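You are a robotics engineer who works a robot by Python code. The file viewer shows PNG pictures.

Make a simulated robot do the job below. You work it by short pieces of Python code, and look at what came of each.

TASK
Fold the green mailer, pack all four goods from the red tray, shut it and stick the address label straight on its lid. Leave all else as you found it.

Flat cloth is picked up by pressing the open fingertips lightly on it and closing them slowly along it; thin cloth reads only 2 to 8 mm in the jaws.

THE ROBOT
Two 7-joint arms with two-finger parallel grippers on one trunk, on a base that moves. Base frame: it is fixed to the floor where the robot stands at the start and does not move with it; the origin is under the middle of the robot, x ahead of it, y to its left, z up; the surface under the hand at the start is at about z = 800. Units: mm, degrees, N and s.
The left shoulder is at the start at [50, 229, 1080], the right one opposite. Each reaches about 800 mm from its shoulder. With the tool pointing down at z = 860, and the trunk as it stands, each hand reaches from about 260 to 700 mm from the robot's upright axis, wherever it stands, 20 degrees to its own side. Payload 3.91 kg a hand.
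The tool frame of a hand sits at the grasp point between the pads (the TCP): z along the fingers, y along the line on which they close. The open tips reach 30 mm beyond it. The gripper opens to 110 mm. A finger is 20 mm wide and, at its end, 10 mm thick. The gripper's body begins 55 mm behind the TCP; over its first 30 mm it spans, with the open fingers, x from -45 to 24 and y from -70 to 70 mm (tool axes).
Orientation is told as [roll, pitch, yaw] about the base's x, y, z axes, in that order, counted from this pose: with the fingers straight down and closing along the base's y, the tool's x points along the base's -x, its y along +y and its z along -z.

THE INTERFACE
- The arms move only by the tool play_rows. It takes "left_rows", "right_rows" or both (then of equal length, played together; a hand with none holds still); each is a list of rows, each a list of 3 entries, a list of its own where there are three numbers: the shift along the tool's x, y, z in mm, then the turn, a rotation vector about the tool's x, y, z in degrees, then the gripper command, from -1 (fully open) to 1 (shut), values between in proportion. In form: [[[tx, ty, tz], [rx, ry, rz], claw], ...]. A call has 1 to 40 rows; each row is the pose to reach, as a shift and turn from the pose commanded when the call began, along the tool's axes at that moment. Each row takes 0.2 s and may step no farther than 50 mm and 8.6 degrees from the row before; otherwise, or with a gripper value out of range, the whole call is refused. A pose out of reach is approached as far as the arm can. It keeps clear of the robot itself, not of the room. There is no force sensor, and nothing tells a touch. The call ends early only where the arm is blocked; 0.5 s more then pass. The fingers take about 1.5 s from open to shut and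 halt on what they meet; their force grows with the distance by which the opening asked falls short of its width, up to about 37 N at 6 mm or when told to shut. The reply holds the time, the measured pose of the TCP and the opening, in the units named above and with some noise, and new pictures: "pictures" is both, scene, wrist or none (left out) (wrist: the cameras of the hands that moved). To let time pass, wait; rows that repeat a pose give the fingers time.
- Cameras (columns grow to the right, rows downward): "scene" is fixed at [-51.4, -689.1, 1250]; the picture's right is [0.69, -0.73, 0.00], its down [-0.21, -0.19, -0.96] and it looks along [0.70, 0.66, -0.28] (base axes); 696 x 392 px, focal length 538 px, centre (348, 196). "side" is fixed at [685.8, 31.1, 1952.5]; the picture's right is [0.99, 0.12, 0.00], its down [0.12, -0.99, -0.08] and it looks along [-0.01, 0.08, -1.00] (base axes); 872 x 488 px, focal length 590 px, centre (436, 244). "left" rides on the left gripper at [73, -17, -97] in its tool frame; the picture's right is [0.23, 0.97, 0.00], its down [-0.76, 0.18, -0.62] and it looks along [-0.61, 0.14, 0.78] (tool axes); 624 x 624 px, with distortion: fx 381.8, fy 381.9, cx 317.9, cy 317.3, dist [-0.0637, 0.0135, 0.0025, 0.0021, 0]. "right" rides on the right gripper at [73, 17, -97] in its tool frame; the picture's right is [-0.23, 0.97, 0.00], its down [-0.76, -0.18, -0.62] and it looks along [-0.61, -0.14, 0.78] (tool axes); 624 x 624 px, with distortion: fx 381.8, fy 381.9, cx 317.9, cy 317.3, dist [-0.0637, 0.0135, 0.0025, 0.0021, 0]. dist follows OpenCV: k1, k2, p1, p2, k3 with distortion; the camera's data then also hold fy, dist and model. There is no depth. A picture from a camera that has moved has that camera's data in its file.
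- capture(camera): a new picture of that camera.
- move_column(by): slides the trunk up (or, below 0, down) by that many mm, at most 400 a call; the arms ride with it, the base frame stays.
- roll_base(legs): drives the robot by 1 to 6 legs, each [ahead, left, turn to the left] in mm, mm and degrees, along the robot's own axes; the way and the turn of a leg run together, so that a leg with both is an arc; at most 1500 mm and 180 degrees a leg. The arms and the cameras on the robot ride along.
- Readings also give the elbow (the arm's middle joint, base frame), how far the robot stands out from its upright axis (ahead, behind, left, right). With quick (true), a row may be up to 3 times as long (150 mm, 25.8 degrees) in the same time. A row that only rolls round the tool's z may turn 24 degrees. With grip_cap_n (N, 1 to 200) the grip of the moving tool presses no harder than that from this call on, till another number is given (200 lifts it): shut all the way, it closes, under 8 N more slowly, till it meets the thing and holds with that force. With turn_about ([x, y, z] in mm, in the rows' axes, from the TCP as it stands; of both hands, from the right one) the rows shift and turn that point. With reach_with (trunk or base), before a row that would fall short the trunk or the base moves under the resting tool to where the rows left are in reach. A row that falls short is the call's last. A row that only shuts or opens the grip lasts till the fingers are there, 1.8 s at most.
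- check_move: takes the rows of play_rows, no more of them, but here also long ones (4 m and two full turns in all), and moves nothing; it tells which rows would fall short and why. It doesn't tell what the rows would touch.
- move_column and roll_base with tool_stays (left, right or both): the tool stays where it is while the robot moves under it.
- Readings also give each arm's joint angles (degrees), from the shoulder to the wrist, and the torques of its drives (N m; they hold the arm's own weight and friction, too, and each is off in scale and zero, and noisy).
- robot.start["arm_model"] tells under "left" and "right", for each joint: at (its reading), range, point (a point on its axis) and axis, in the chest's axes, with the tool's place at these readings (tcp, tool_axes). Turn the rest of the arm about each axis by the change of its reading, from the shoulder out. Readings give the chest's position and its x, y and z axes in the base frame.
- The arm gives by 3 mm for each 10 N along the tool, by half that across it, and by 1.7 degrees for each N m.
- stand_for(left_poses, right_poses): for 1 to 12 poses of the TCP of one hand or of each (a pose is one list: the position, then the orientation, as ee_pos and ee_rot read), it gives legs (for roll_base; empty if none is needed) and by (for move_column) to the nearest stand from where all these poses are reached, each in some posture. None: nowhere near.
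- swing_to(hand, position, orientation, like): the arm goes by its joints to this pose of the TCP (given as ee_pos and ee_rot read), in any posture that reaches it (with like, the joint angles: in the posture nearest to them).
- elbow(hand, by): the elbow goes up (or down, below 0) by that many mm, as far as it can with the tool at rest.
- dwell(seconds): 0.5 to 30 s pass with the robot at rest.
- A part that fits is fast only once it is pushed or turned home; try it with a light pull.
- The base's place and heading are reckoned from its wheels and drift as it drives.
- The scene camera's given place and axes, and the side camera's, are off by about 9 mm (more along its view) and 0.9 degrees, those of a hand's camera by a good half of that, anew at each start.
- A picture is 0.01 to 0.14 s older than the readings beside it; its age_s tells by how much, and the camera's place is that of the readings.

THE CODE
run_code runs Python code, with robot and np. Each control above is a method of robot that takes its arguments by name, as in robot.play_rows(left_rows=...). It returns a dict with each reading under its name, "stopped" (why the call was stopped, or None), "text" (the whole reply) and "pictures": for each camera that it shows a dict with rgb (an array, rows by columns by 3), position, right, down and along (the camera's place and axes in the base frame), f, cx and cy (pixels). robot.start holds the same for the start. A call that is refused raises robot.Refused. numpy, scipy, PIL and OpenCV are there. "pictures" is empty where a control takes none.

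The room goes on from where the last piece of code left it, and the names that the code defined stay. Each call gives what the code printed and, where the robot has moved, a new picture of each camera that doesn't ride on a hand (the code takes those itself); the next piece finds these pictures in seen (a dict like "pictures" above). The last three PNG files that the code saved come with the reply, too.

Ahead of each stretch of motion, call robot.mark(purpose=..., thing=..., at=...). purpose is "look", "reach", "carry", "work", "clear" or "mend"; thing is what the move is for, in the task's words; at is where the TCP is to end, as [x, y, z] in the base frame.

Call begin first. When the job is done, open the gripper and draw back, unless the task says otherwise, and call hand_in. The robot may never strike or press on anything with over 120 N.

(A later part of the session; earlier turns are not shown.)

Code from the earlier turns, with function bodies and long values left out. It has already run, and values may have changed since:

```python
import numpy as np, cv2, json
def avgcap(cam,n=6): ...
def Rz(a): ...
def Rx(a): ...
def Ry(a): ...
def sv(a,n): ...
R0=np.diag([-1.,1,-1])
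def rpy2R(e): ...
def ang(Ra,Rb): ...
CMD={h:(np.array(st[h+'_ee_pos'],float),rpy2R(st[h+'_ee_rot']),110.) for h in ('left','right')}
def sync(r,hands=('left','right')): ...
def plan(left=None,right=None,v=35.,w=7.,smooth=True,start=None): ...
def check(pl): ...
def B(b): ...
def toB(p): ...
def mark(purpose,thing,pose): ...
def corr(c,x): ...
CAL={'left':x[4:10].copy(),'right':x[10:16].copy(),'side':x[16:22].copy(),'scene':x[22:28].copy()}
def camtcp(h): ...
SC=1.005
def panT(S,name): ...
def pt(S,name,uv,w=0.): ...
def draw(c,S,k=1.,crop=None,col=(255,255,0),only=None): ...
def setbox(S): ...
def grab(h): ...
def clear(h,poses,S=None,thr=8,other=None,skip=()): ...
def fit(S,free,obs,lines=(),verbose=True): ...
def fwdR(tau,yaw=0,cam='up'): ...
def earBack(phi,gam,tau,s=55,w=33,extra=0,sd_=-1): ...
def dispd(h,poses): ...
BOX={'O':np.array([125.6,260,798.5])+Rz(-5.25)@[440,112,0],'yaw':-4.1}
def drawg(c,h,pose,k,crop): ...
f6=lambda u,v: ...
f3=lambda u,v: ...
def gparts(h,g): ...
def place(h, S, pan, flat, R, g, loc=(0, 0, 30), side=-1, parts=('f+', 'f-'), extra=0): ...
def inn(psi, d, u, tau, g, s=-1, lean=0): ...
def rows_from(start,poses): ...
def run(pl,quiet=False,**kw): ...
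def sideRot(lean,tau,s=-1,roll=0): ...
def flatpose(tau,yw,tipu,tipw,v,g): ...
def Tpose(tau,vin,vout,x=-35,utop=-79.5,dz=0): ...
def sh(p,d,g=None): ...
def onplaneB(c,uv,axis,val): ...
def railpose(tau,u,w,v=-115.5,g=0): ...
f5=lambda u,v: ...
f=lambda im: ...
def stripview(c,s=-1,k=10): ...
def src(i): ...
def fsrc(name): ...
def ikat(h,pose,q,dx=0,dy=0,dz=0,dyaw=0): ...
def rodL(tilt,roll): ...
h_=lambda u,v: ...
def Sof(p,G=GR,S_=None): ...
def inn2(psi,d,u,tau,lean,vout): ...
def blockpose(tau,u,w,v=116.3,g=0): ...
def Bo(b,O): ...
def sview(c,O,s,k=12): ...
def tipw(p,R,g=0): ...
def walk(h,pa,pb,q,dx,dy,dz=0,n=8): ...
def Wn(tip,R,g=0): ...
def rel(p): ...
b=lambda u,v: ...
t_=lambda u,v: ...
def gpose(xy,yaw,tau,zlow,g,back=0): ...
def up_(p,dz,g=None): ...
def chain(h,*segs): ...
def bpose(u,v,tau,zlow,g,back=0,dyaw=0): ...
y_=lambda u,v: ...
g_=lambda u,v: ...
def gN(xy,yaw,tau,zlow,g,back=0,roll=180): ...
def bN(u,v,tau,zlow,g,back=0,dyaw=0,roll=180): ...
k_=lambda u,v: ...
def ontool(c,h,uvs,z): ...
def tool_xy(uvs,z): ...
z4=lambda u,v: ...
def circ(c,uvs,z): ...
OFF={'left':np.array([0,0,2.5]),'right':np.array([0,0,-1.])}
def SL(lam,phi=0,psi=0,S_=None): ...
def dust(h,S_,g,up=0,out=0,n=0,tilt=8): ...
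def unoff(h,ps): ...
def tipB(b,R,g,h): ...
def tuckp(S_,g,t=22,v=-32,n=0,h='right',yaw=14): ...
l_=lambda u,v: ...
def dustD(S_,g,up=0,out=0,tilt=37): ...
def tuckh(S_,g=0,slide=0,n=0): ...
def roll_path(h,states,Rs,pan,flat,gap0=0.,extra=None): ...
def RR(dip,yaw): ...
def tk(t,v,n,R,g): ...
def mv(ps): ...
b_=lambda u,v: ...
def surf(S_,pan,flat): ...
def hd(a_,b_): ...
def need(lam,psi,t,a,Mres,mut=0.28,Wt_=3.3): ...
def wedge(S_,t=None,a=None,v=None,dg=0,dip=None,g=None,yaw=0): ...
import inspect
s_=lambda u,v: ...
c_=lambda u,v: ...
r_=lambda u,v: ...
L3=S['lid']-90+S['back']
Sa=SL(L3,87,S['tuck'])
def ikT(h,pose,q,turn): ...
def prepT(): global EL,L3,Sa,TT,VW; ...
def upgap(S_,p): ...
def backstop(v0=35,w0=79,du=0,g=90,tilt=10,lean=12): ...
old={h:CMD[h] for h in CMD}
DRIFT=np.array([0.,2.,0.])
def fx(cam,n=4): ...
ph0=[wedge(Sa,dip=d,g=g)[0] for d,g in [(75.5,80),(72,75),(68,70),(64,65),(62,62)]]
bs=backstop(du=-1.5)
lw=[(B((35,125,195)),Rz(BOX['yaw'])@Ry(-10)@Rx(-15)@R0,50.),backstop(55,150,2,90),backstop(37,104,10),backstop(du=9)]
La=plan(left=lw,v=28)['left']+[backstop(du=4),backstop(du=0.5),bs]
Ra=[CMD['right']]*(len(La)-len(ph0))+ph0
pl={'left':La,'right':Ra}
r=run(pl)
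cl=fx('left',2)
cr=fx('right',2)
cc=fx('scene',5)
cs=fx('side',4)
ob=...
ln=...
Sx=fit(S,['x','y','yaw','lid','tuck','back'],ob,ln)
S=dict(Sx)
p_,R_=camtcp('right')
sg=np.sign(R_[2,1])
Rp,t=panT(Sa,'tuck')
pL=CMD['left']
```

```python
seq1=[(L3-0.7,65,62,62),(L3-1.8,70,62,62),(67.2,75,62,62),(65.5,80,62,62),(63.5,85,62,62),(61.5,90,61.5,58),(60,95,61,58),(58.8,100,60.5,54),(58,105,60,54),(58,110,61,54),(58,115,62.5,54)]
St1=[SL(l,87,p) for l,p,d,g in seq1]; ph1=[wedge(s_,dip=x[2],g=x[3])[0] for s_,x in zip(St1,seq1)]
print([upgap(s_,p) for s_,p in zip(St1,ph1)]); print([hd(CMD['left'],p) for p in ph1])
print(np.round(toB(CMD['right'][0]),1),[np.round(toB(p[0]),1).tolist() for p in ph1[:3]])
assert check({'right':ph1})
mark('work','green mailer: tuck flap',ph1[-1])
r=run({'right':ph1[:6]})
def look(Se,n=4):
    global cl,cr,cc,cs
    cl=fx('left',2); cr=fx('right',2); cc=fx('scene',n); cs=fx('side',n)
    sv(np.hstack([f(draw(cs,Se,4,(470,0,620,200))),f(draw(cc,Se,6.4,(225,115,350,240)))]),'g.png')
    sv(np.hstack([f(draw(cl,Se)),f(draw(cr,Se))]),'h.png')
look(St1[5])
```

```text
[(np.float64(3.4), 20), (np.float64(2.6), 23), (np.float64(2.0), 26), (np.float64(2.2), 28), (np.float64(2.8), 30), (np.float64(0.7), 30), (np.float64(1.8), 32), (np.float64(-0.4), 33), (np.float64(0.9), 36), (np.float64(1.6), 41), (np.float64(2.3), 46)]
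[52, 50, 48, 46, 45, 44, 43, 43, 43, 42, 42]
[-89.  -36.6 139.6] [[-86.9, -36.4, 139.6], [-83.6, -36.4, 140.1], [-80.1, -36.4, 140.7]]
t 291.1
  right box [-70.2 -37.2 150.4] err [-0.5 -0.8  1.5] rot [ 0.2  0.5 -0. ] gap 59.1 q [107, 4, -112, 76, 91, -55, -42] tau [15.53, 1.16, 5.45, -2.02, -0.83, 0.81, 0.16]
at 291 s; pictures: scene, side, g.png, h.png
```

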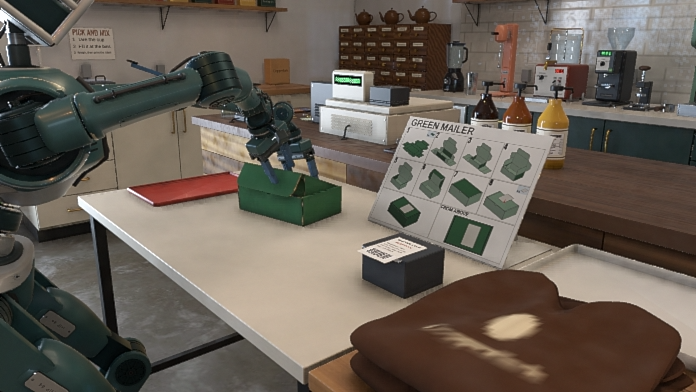

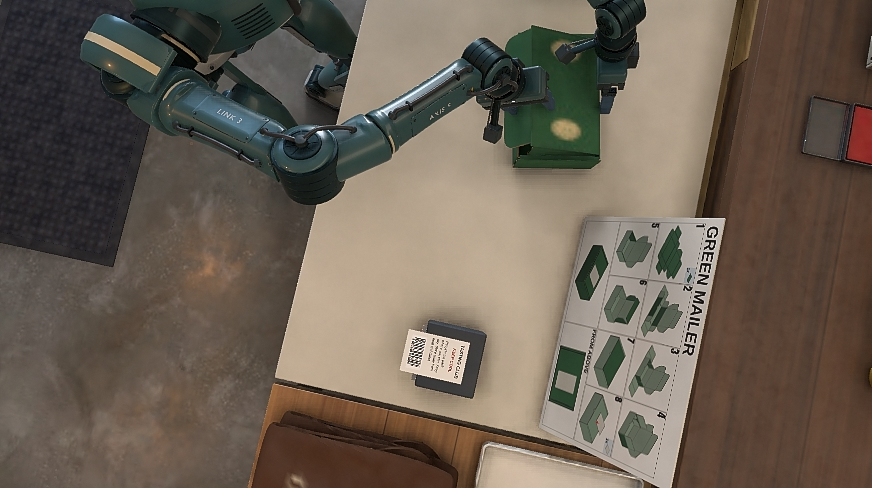

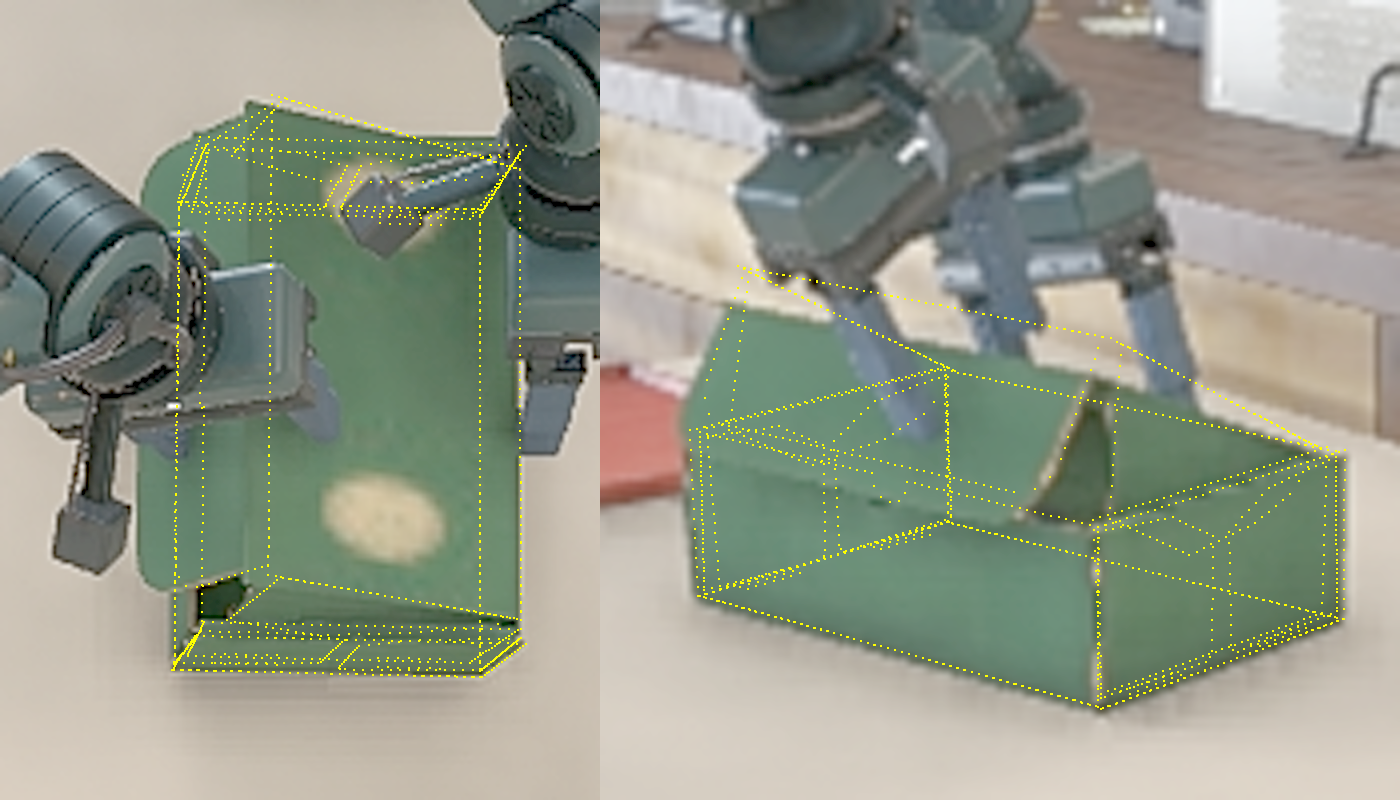

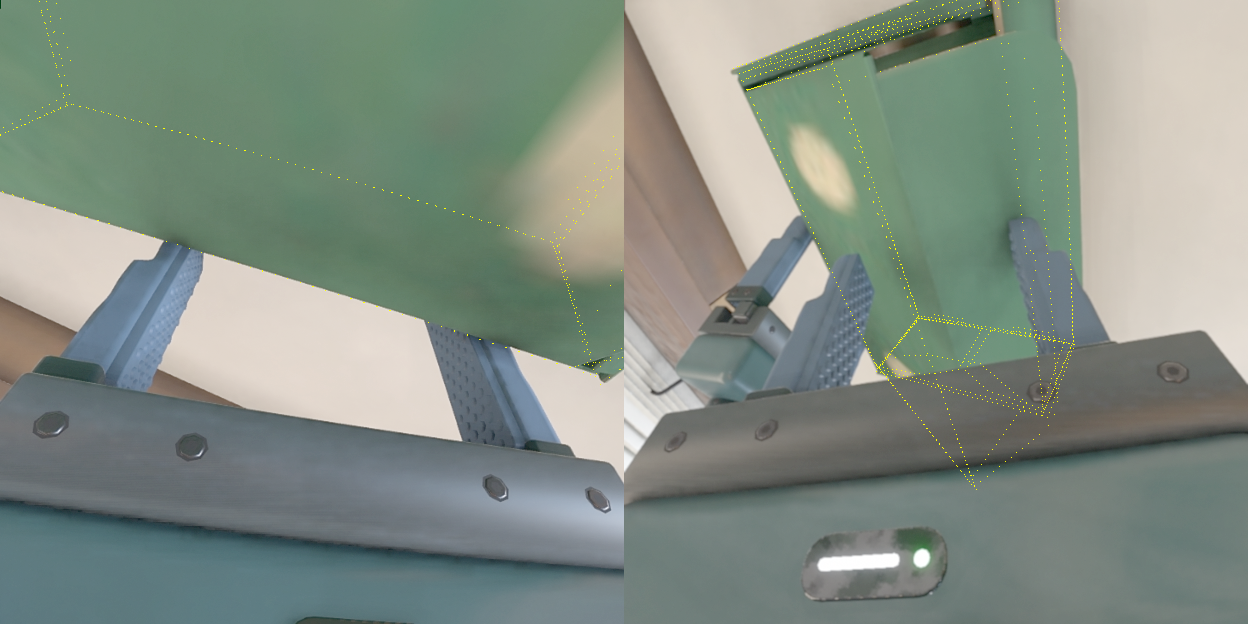

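```python
ob=[(cs,'lid',(299,108),s_(246,102),-1),(cs,'lid',(299,-108),s_(245,574)),(cs,'lid',(150.5,-108),s_(516,623)),(cs,'base',(-76,-119.5),s_(172,669)),(cs,'base',(76,-119.5),s_(482,676)),(cs,'sideR',(77,-194.5),s_(521,644)),
(cc,'lid',(299,-108),c_(1094,380)),(cc,'base',(-76,-119.5),c_(1100,712)),(cc,'base',(76,-119.5),c_(1343,626)),(cc,'base',(-76,119.5),c_(694,600)),(cc,'lid',(299,108),c_(727,304)),
(cr,'lid',(299,-108),r_(868,54)),(cr,'sideR',(77,-194.5),r_(732,72)),(cr,'lid',(150.5,-108),r_(747,91))]
ln=[(cr,'tuck',(299,-103.5),(345,-103.5),r_(878,72)),(cr,'tuck',(299,-103.5),(345,-103.5),r_(1005,35)),(cr,'tuck',(367,-80),(367,80),r_(1077,110),-1.3),(cr,'tuck',(367,-80),(367,80),r_(1082,260),-1.3),(cs,'tuck',(367,-80),(367,80),s_(136,540),-1.3),(cs,'tuck',(367,-80),(367,80),s_(141,200),-1.3),
(cl,'lid',(150.5,-108),(150.5,108),(2,192),-1),(cl,'lid',(150.5,-108),(150.5,108),(300,283),-1),(cl,'lid',(150.5,-108),(150.5,108),(560,361),-1)]
Sx=fit(dict(S,tuck=78,lid=67),['x','y','yaw','lid','tuck','back'],ob,ln)
S=dict(Sx); setbox(S)
print('tuck tip',np.round(toB(pt(S,'tuck',(367,0))),1),'hinge',np.round(toB(pt(S,'lid',(299,0))),1))
prepT()
p_,R_=camtcp('right'); sg=np.sign(R_[2,1]); Rp,t=panT(Sa,'tuck'); print(np.round((p_+R_@[0,-sg*29.5,30]-t)@Rp,1), upgap(Sa,CMD['right']))
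sv(np.hstack([f(draw(cs,S,4,(470,0,620,200))),f(draw(cc,S,6.4,(225,115,350,240)))]),'g.png')
sv(np.hstack([f(draw(cr,None,2,(200,0,624,400))),f(draw(cr,S,2,(200,0,624,400)))]),'h.png')
```

```text
{'x': 889.3, 'y': 423.9, 'yaw': 5.9, 'lid': 64.0, 'tuck': 79.2, 'back': 92.1} res [1, 0, 1, 1, 1, -2, 1, 0, 0, -1, 2, -1, 1, -2, 1, -1, 0, -1, 1, -1, 0, -2, 1, 0, 1, -1, 1, 1, 0, 1, 1, 0, -2, -1, 0, 1, -1]
tuck tip [-101.7    0.    80.9] hinge [-62.8   0.  137. ]
L3 66.07913191322203 EL -1.9552674545475623 t 31.9026603180468 v -36.24265669453744
[333.  -36.6  -2.8] (np.float64(13.4), 28)
at 291 s; pictures: g.png, h.png
```

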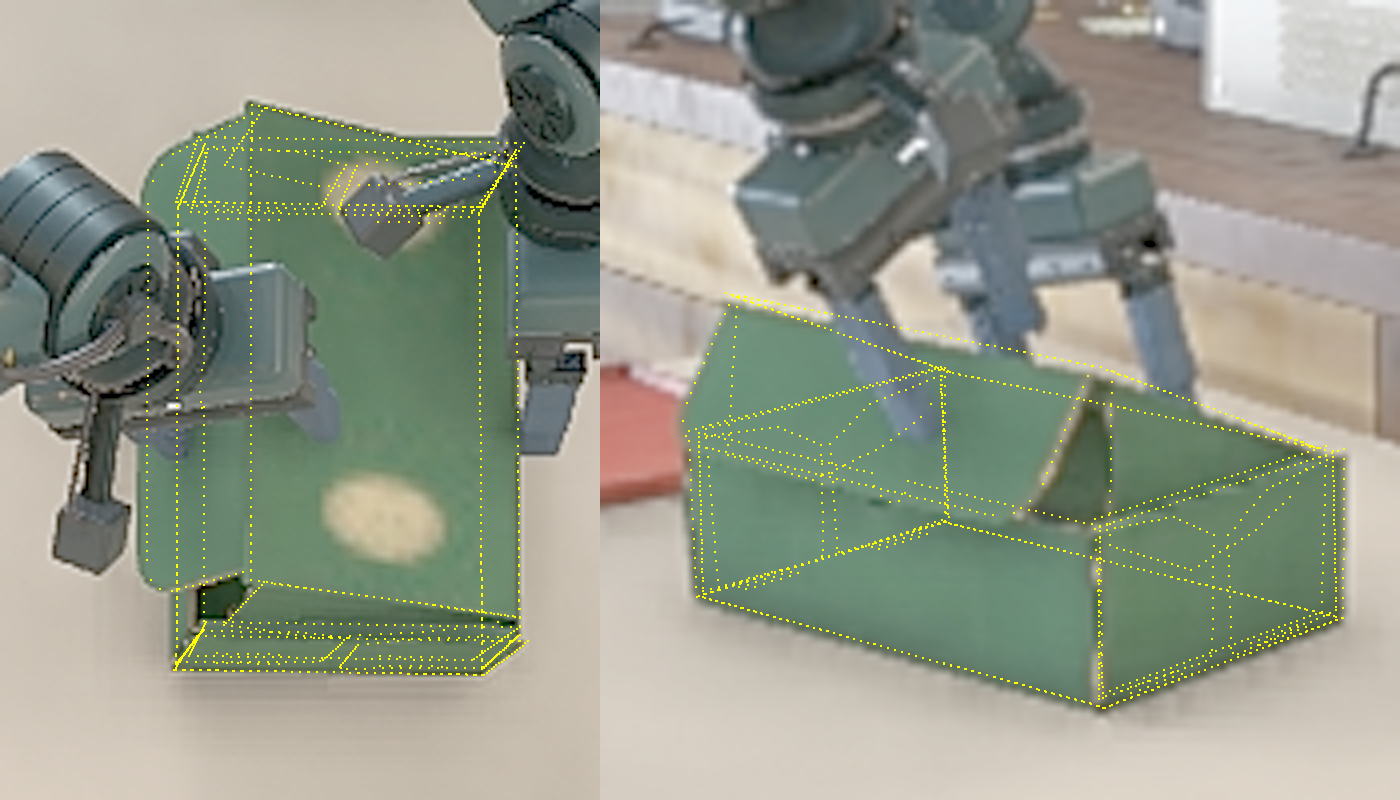

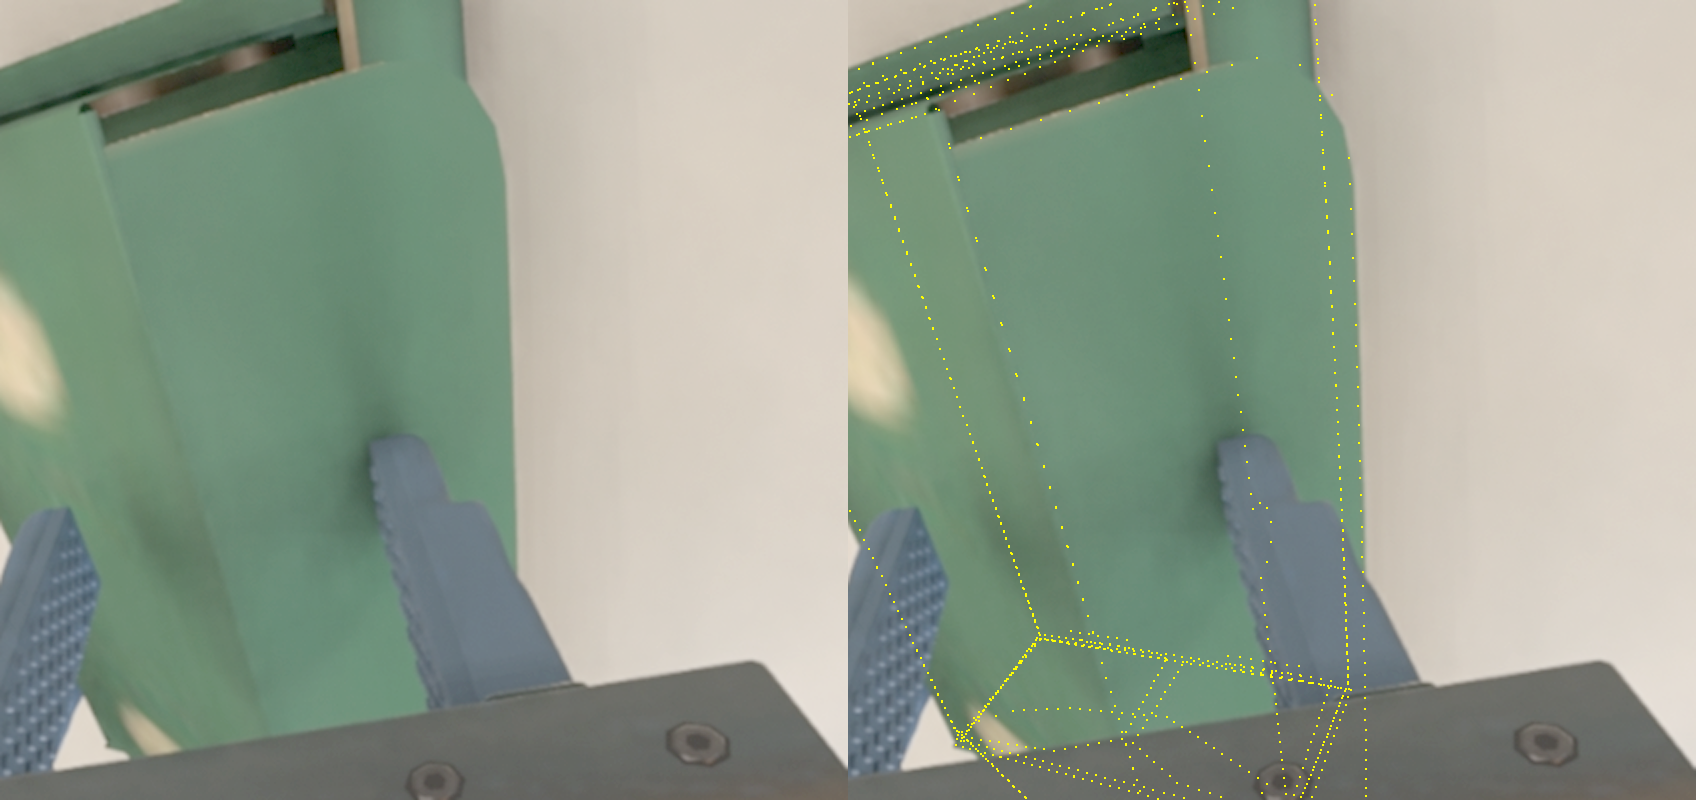

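```python
seq1=[(L3,84,61.5,59),(L3,89,61.5,59),(L3-0.8,94,61,55),(63.8,98,60.5,51),(62,101,60,48)]
St1=[SL(l,87,p) for l,p,d,g in seq1]; ph1=[wedge(s_,dip=x[2],g=x[3])[0] for s_,x in zip(St1,seq1)]
print([upgap(s_,p) for s_,p in zip(St1,ph1)]); print([hd(CMD['left'],p) for p in ph1])
print('tip',[np.round(toB(pt(s_,'tuck',(367,0)))[[0,2]]).tolist() for s_ in St1])
print(np.round(toB(CMD['right'][0]),1),[np.round(toB(p[0]),1).tolist() for p in ph1])
assert check({'right':ph1})
r=run({'right':ph1})
look(St1[-1])
```

```text
[(np.float64(13.7), 31), (np.float64(13.4), 34), (np.float64(10.9), 33), (np.float64(8.8), 32), (np.float64(7.6), 30)]
[43, 43, 43, 43, 43]
tip [[-97.0, 78.0], [-92.0, 75.0], [-86.0, 75.0], [-82.0, 78.0], [-78.0, 81.0]]
[-70.1 -36.5 148.9] [[-67.4, -36.4, 147.7], [-65.0, -36.4, 146.3], [-64.1, -36.4, 146.3], [-63.2, -36.4, 148.4], [-62.1, -36.4, 151.6]]
t 292.4
  right box [-63.  -36.3 151.2] err [-0.9  0.1 -0.4] rot [-0.3  0.3 -0. ] gap 48.9 q [106, 4, -112, 75, 89, -54, -42] tau [15.92, 0.95, 5.77, -2.39, -0.97, 1.09, 0.18]
at 292 s; pictures: scene, side, g.png, h.png
```

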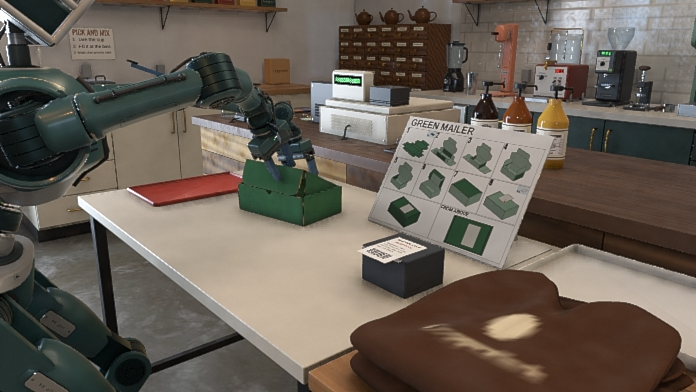

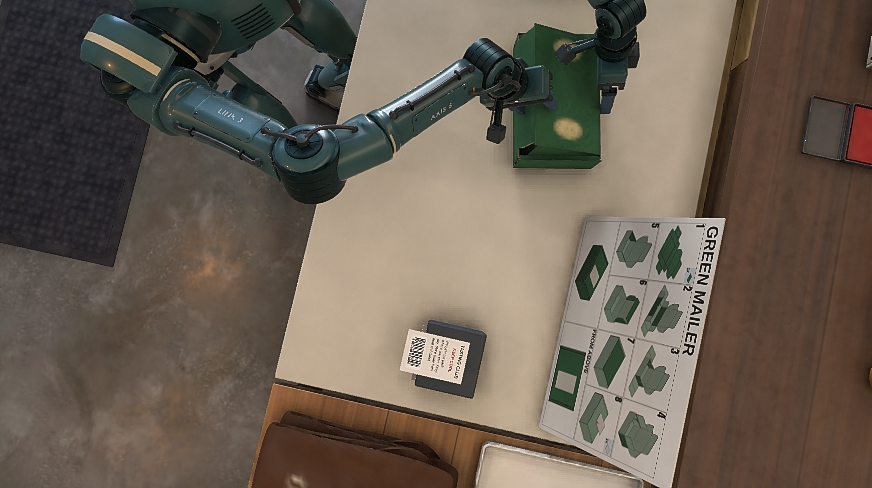

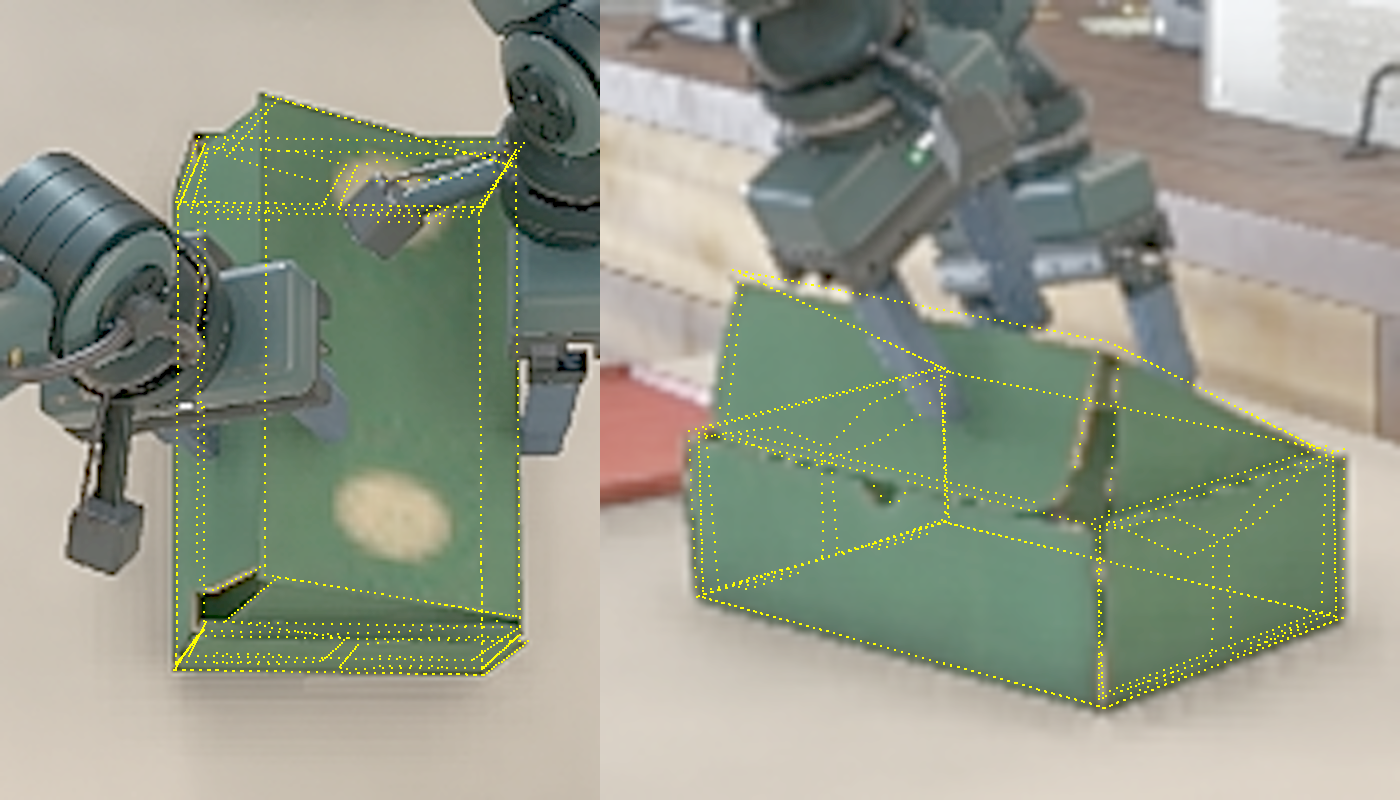

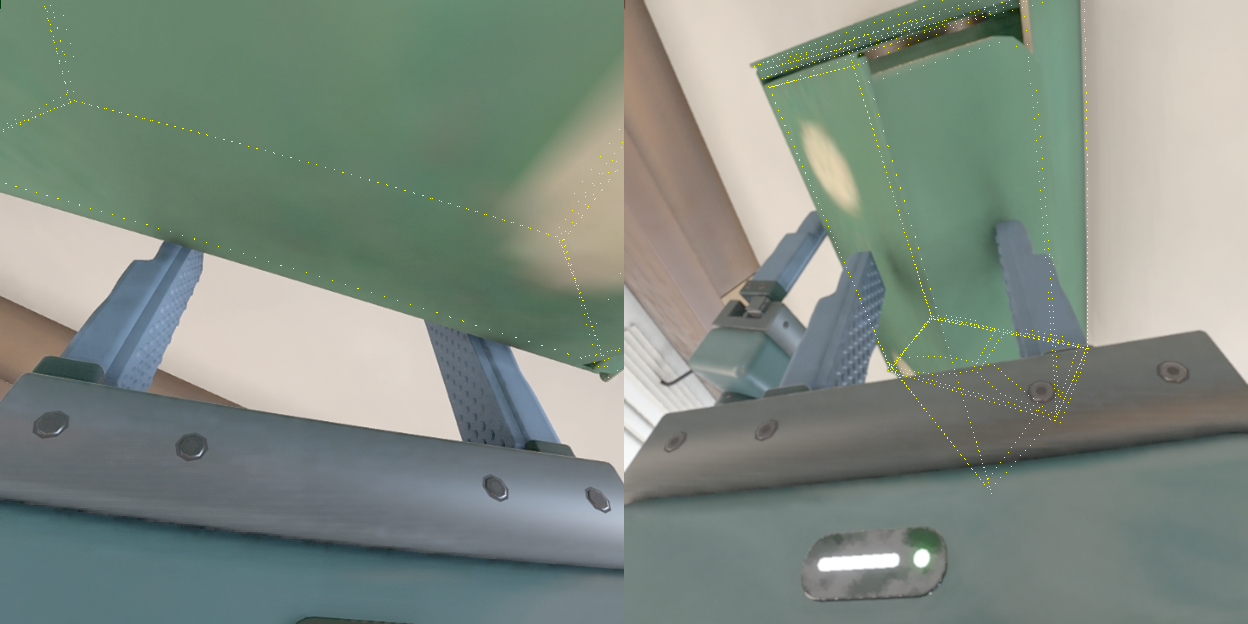

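```python
seq1=[(60.2,103.5,60,45),(59,107.5,59.5,42),(58.8,112,59,39),(59.3,116,58.5,36),(60.5,118,58.5,36)]
St1=[SL(l,87,p) for l,p,d,g in seq1]; ph1=[wedge(s_,dip=x[2],g=x[3])[0] for s_,x in zip(St1,seq1)]
print([upgap(s_,p) for s_,p in zip(St1,ph1)]); print([hd(CMD['left'],p) for p in ph1])
print('tip',[np.round(toB(pt(s_,'tuck',(367,0)))[[0,2]]).tolist() for s_ in St1])
print(np.round(toB(CMD['right'][0]),1),[np.round(toB(p[0]),1).tolist() for p in ph1])
assert check({'right':ph1})
r=run({'right':ph1})
look(St1[-1])
```

```text
[(np.float64(6.1), 29), (np.float64(4.6), 28), (np.float64(2.9), 29), (np.float64(1.1), 29), (np.float64(1.2), 31)]
[43, 43, 43, 44, 44]
tip [[-75.0, 85.0], [-70.0, 87.0], [-65.0, 86.0], [-60.0, 85.0], [-58.0, 82.0]]
[-62.1 -36.4 151.6] [[-60.7, -36.4, 154.8], [-59.2, -36.4, 156.4], [-58.2, -36.4, 155.5], [-58.0, -36.4, 153.2], [-57.8, -36.4, 150.3]]
t 293.8
  right box [-59.3 -37.2 153.5] err [-1.6 -0.8  3.2] rot [0.1 0.2 0.1] gap 36.6 q [106, 4, -112, 75, 88, -52, -41] tau [13.61, -0.2, 4.98, -2.49, -0.75, 0.88, 0.1]
at 294 s; pictures: scene, side, g.png, h.png
```

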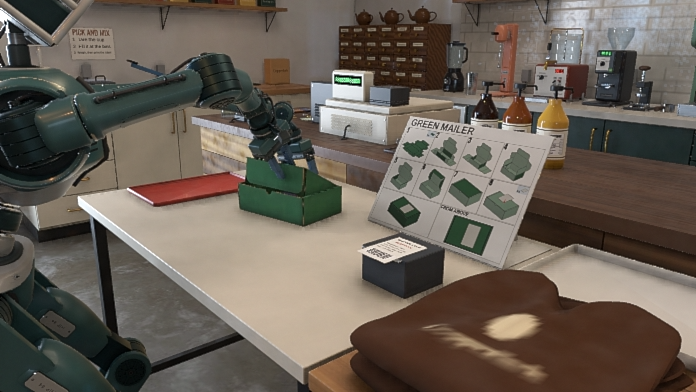

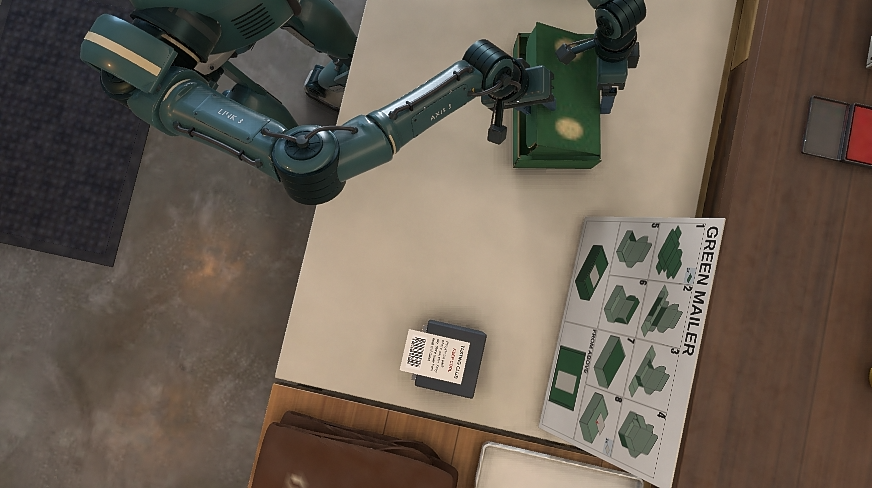

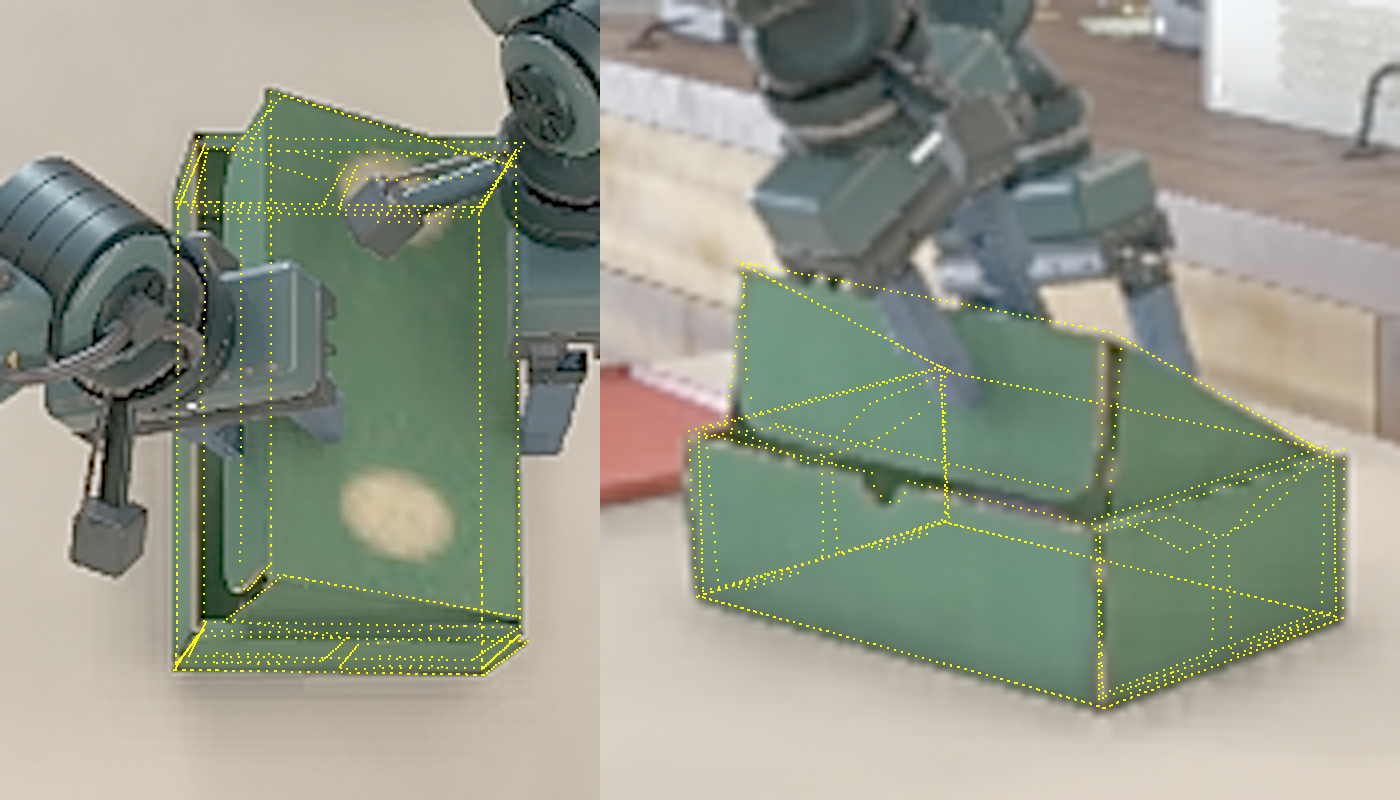

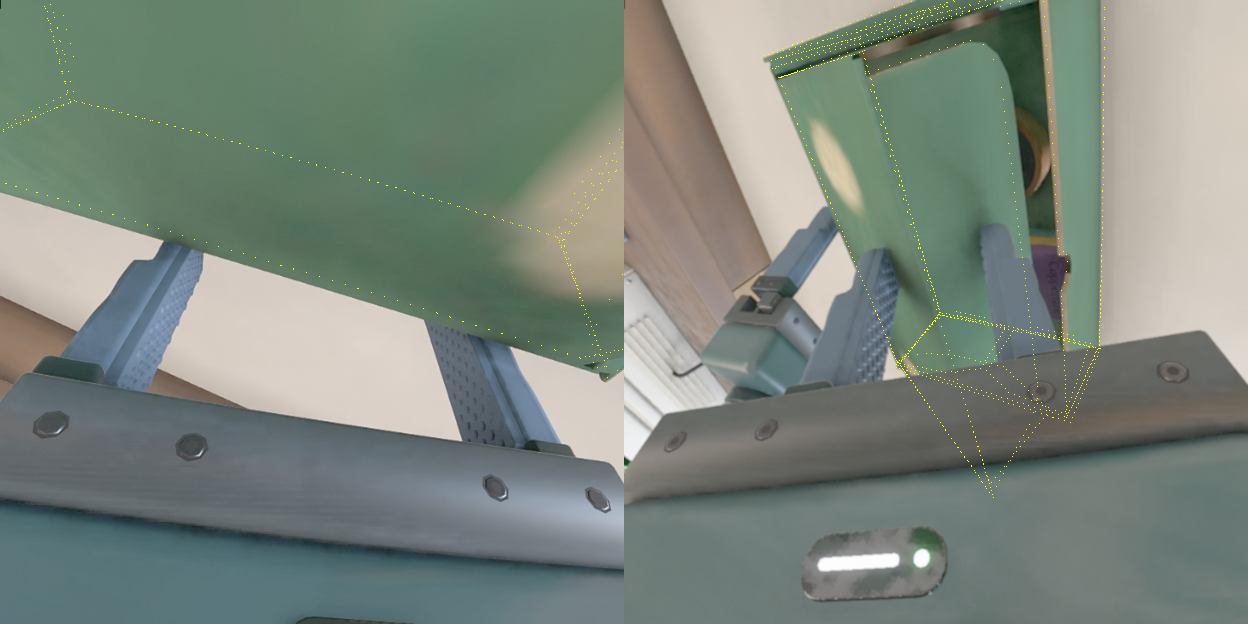

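```python
seq2=[(62.5,117,58.5,36),(65.5,115,59.5,36),(68.5,112.5,60.5,36),(71,110,61.5,36),(72.5,108.5,62,36)]
St2=[SL(l,87,p) for l,p,d,g in seq2]; ph2=[wedge(s_,dip=x[2],g=x[3])[0] for s_,x in zip(St2,seq2)]
print([upgap(s_,p) for s_,p in zip(St2,ph2)]); print([hd(CMD['left'],p) for p in ph2])
print('tip',[np.round(toB(pt(s_,'tuck',(367,0)))[[0,2]]).tolist() for s_ in St2])
print(clear('right',unoff('right',ph2),St2,12))
assert check({'right':ph2})
mark('work','green mailer: lid',ph2[-1])
r=run({'right':ph2})
look(St2[-1])
```

```text
[(np.float64(0.3), 32), (np.float64(-1.5), 33), (np.float64(-3.5), 34), (np.float64(-5.4), 34), (np.float64(-6.5), 34)]
[45, 47, 45, 42, 40]
tip [[-59.0, 77.0], [-62.0, 70.0], [-64.0, 63.0], [-66.0, 57.0], [-68.0, 53.0]]
f+/tuck -1@0[0-4]; f-/lid -1@4[0-4]; f+/front 6@4[3-4]
t 295.3
  right box [-68.3 -36.7 124.1] err [-1.6 -0.2  2.6] rot [-0.1 -0.5  0.1] gap 36.9 q [105, 3, -114, 75, 89, -52, -41] tau [13.79, 0.35, 4.73, -1.57, -0.59, 0.48, 0.13]
at 295 s; pictures: scene, side, g.png, h.png
```

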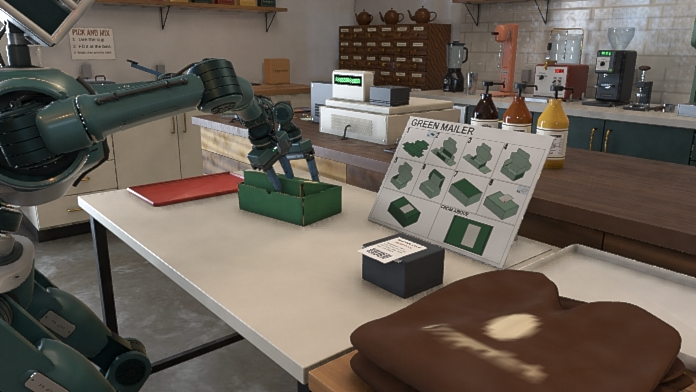

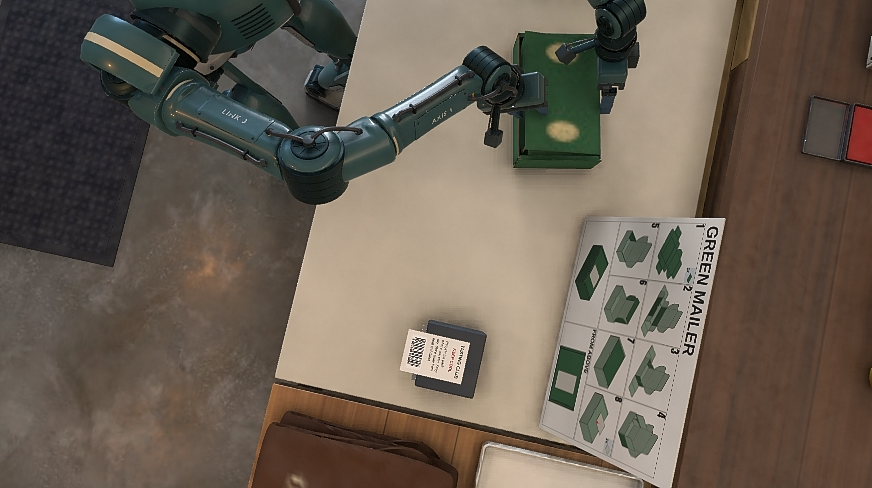

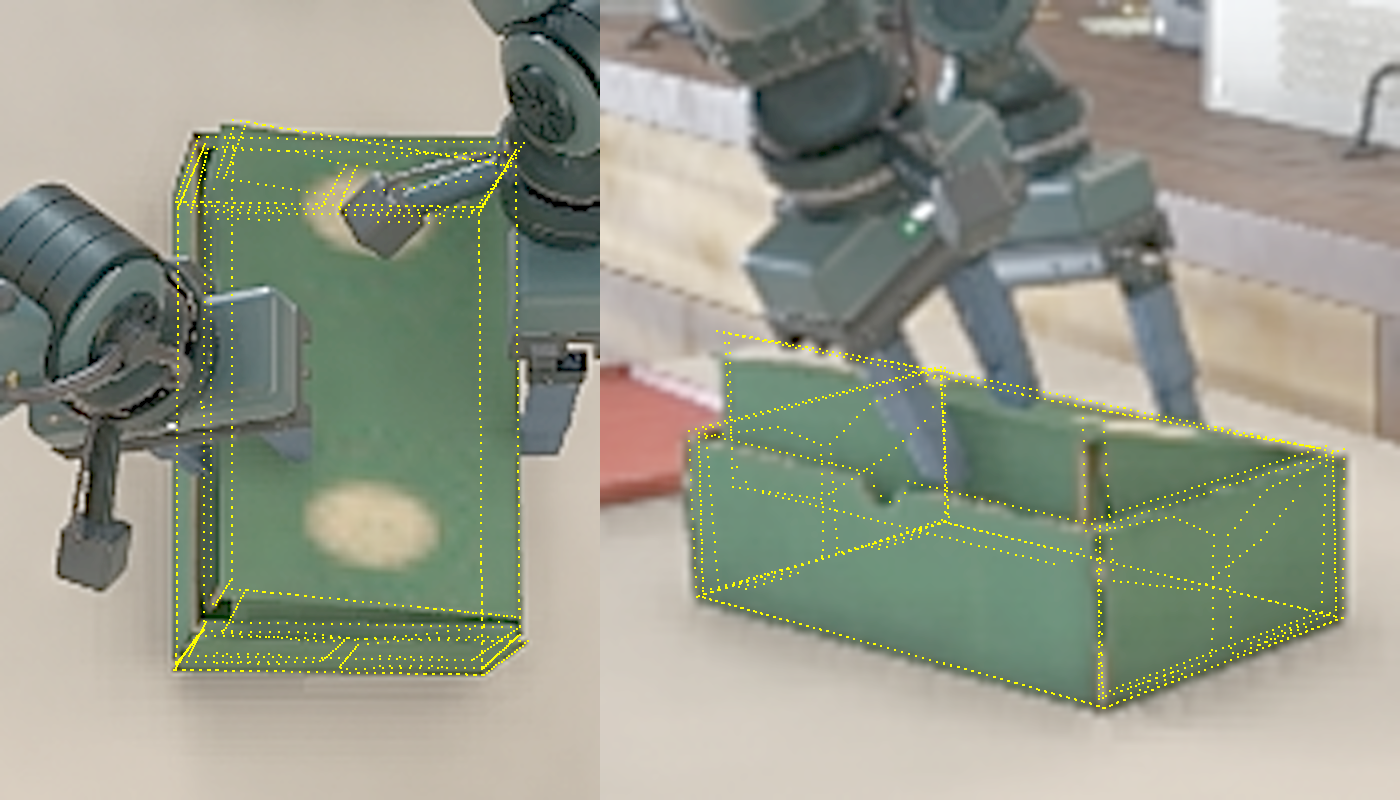

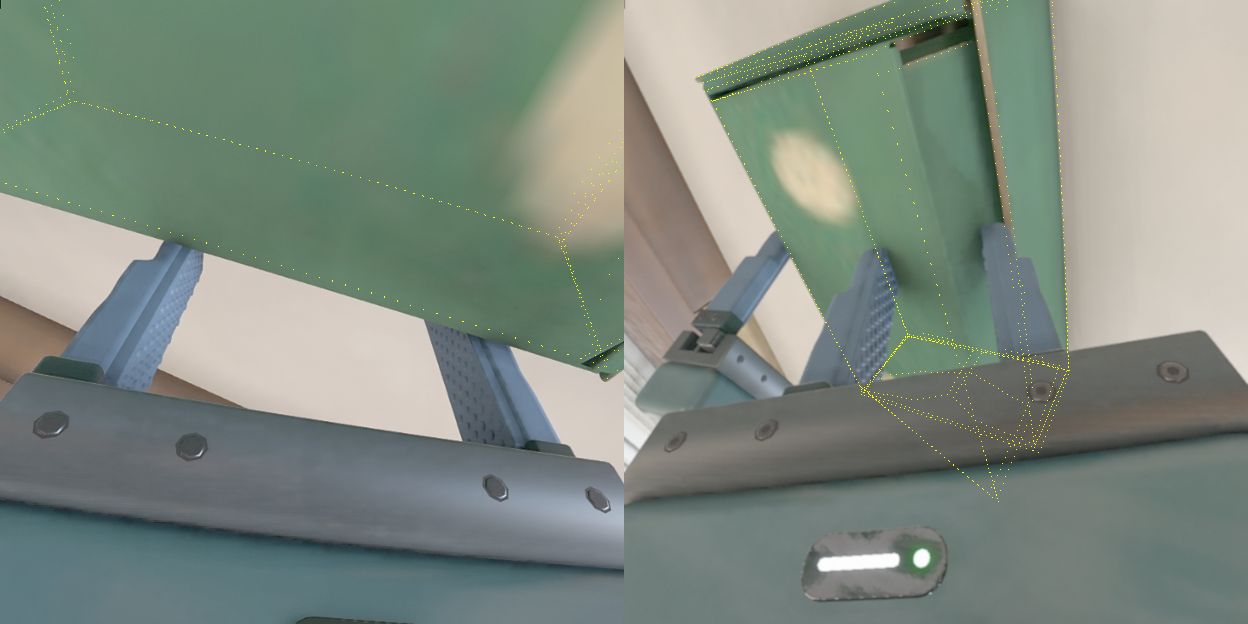

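```python
ob=[(cs,'lid',(299,108),s_(222,125),-1),(cs,'lid',(150.5,-108),s_(516,623)),(cs,'base',(-76,-119.5),s_(174,669)),(cs,'base',(76,-119.5),s_(484,676)),(cs,'sideR',(77,-194.5),s_(522,644)),(cs,'sideL',(-77,194.5),s_(196,133)),
(cc,'lid',(299,-108),c_(1096,441)),(cc,'base',(-76,-119.5),c_(1102,711)),(cc,'base',(76,-119.5),c_(1345,626)),(cc,'base',(-76,119.5),c_(695,600)),(cc,'lid',(299,108),c_(724,358)),
(cr,'lid',(299,-108),r_(893,44)),(cr,'sideR',(77,-194.5),r_(697,80)),(cr,'lid',(150.5,-108),r_(713,100))]
ln=[(cl,'lid',(150.5,-108),(150.5,108),(2,193),-1),(cl,'lid',(150.5,-108),(150.5,108),(300,284),-1),(cl,'lid',(150.5,-108),(150.5,108),(560,362),-1),(cr,'front',(-150,-116.5),(-150,-20),r_(980,20)),(cr,'front',(-150,-116.5),(-150,-20),r_(1006,200))]
Sx=fit(dict(S,tuck=104,lid=74),['x','y','yaw','lid','back','front'],ob,ln)
S=dict(Sx); setbox(S); L3=S['lid']-90+S['back']; Sa=SL(L3,87,104)
pR=CMD['right']; sg=np.sign(pR[1][2,1]); Rp,t=panT(Sa,'lid'); Yu=(pR[0]+pR[1]@[0,sg*pR[2]/2,30]-t)@Rp
print(L3,'upper edge in lid frame',np.round(Yu,1),'a',299-Yu[0]/SC,'hinge',np.round(toB(pt(Sa,'lid',(299,0))),1))
def lidpress(lam,dip,g,dn=0):
    S_=SL(lam,87,180-lam); Rp,t=panT(S_,'lid'); R=Rz(BOX['yaw'])@RR(dip,0); sg=np.sign(R[2,1])
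    return (t+Rp@(Yu+[0,0,dn])-R@[0,sg*g/2,30],R,float(g))
seq3=[(L3+0.2,66,42),(L3+0.8,70,49),(L3+2.5,73,55),(81,75,58),(84.5,75,58),(87.5,75,58),(90,75,58),(91.3,75,58),(91.8,75,58)]
ph3=[lidpress(*x) for x in seq3]; St3=[SL(x[0],87,179-x[0]) for x in seq3]
print(clear('right',unoff('right',ph3),St3,12)); print('upper edge end',np.round(toB(ph3[-1][0]+ph3[-1][1]@[0,sg*29,30]),1))
RLs=Rz(BOX['yaw'])@Ry(-10)@Rx(-12)@R0
La=[CMD['left']]+plan(left=[sh(CMD['left'],(5,0,12)),(B((80,75,160)),RLs,40.),(B((62,120,172)),RLs,0.)],v=19)['left']
print(len(La),len(ph3)); n=max(len(La),len(ph3)); La+=[La[-1]]*(n-len(La)); Ra=ph3+[ph3[-1]]*(n-len(ph3))
print([hd(a_,b_) for a_,b_ in zip(La,Ra)],clear('left',unoff('left',La[2:]),Sa,8))
pl={'left':La,'right':Ra}; assert check(pl)
mark('work','green mailer: lid',ph3[-1])
r=run(pl)
look(St3[-1])
```

```text
{'x': 887.7, 'y': 423.5, 'yaw': 6.2, 'lid': 78.4, 'back': 88.4, 'front': 91.1} res [2, 1, 3, -2, 0, 0, -1, -1, 1, -1, -1, 1, 0, -1, 0, -1, -1, -1, 0, -1, -1, -1, 0, 1, -1, -3, -5, 2, 0, 2, 0, 0, 0]
76.71092947354175 upper edge in lid frame [268.3 -36.   -0. ] a 32.02682261857416 hinge [-66.7  -0.  110.9]
f+/front 8@0[0-1]; f+/tuck 5@0[0-0]; f-/lid -0@0[0-8]
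upper edge end [-38.5 -36.   72.9]
10 9
[38, 37, 39, 46, 58, 74, 83, 90, 100, 105] clear
t 297.8
  left box [ 59.5 119.  171.2] err [-2.5 -1.  -0.8] rot [-0.1 -0.2  0.1] gap 0.1 q [112, 38, -119, 72, 110, -66, 54] tau [19.65, -1.55, 7.7, -1.85, 0.0, 0.18, 0.0]
  right box [-74.  -36.5  96.5] err [ 0.3 -0.5  2.1] rot [-0.1 -0.2  0. ] gap 58.0 q [100, -2, -112, 63, 100, -63, -54] tau [13.65, 0.26, 3.88, -0.22, -0.01, -0.14, 0.13]
at 298 s; pictures: scene, side, g.png, h.png
```

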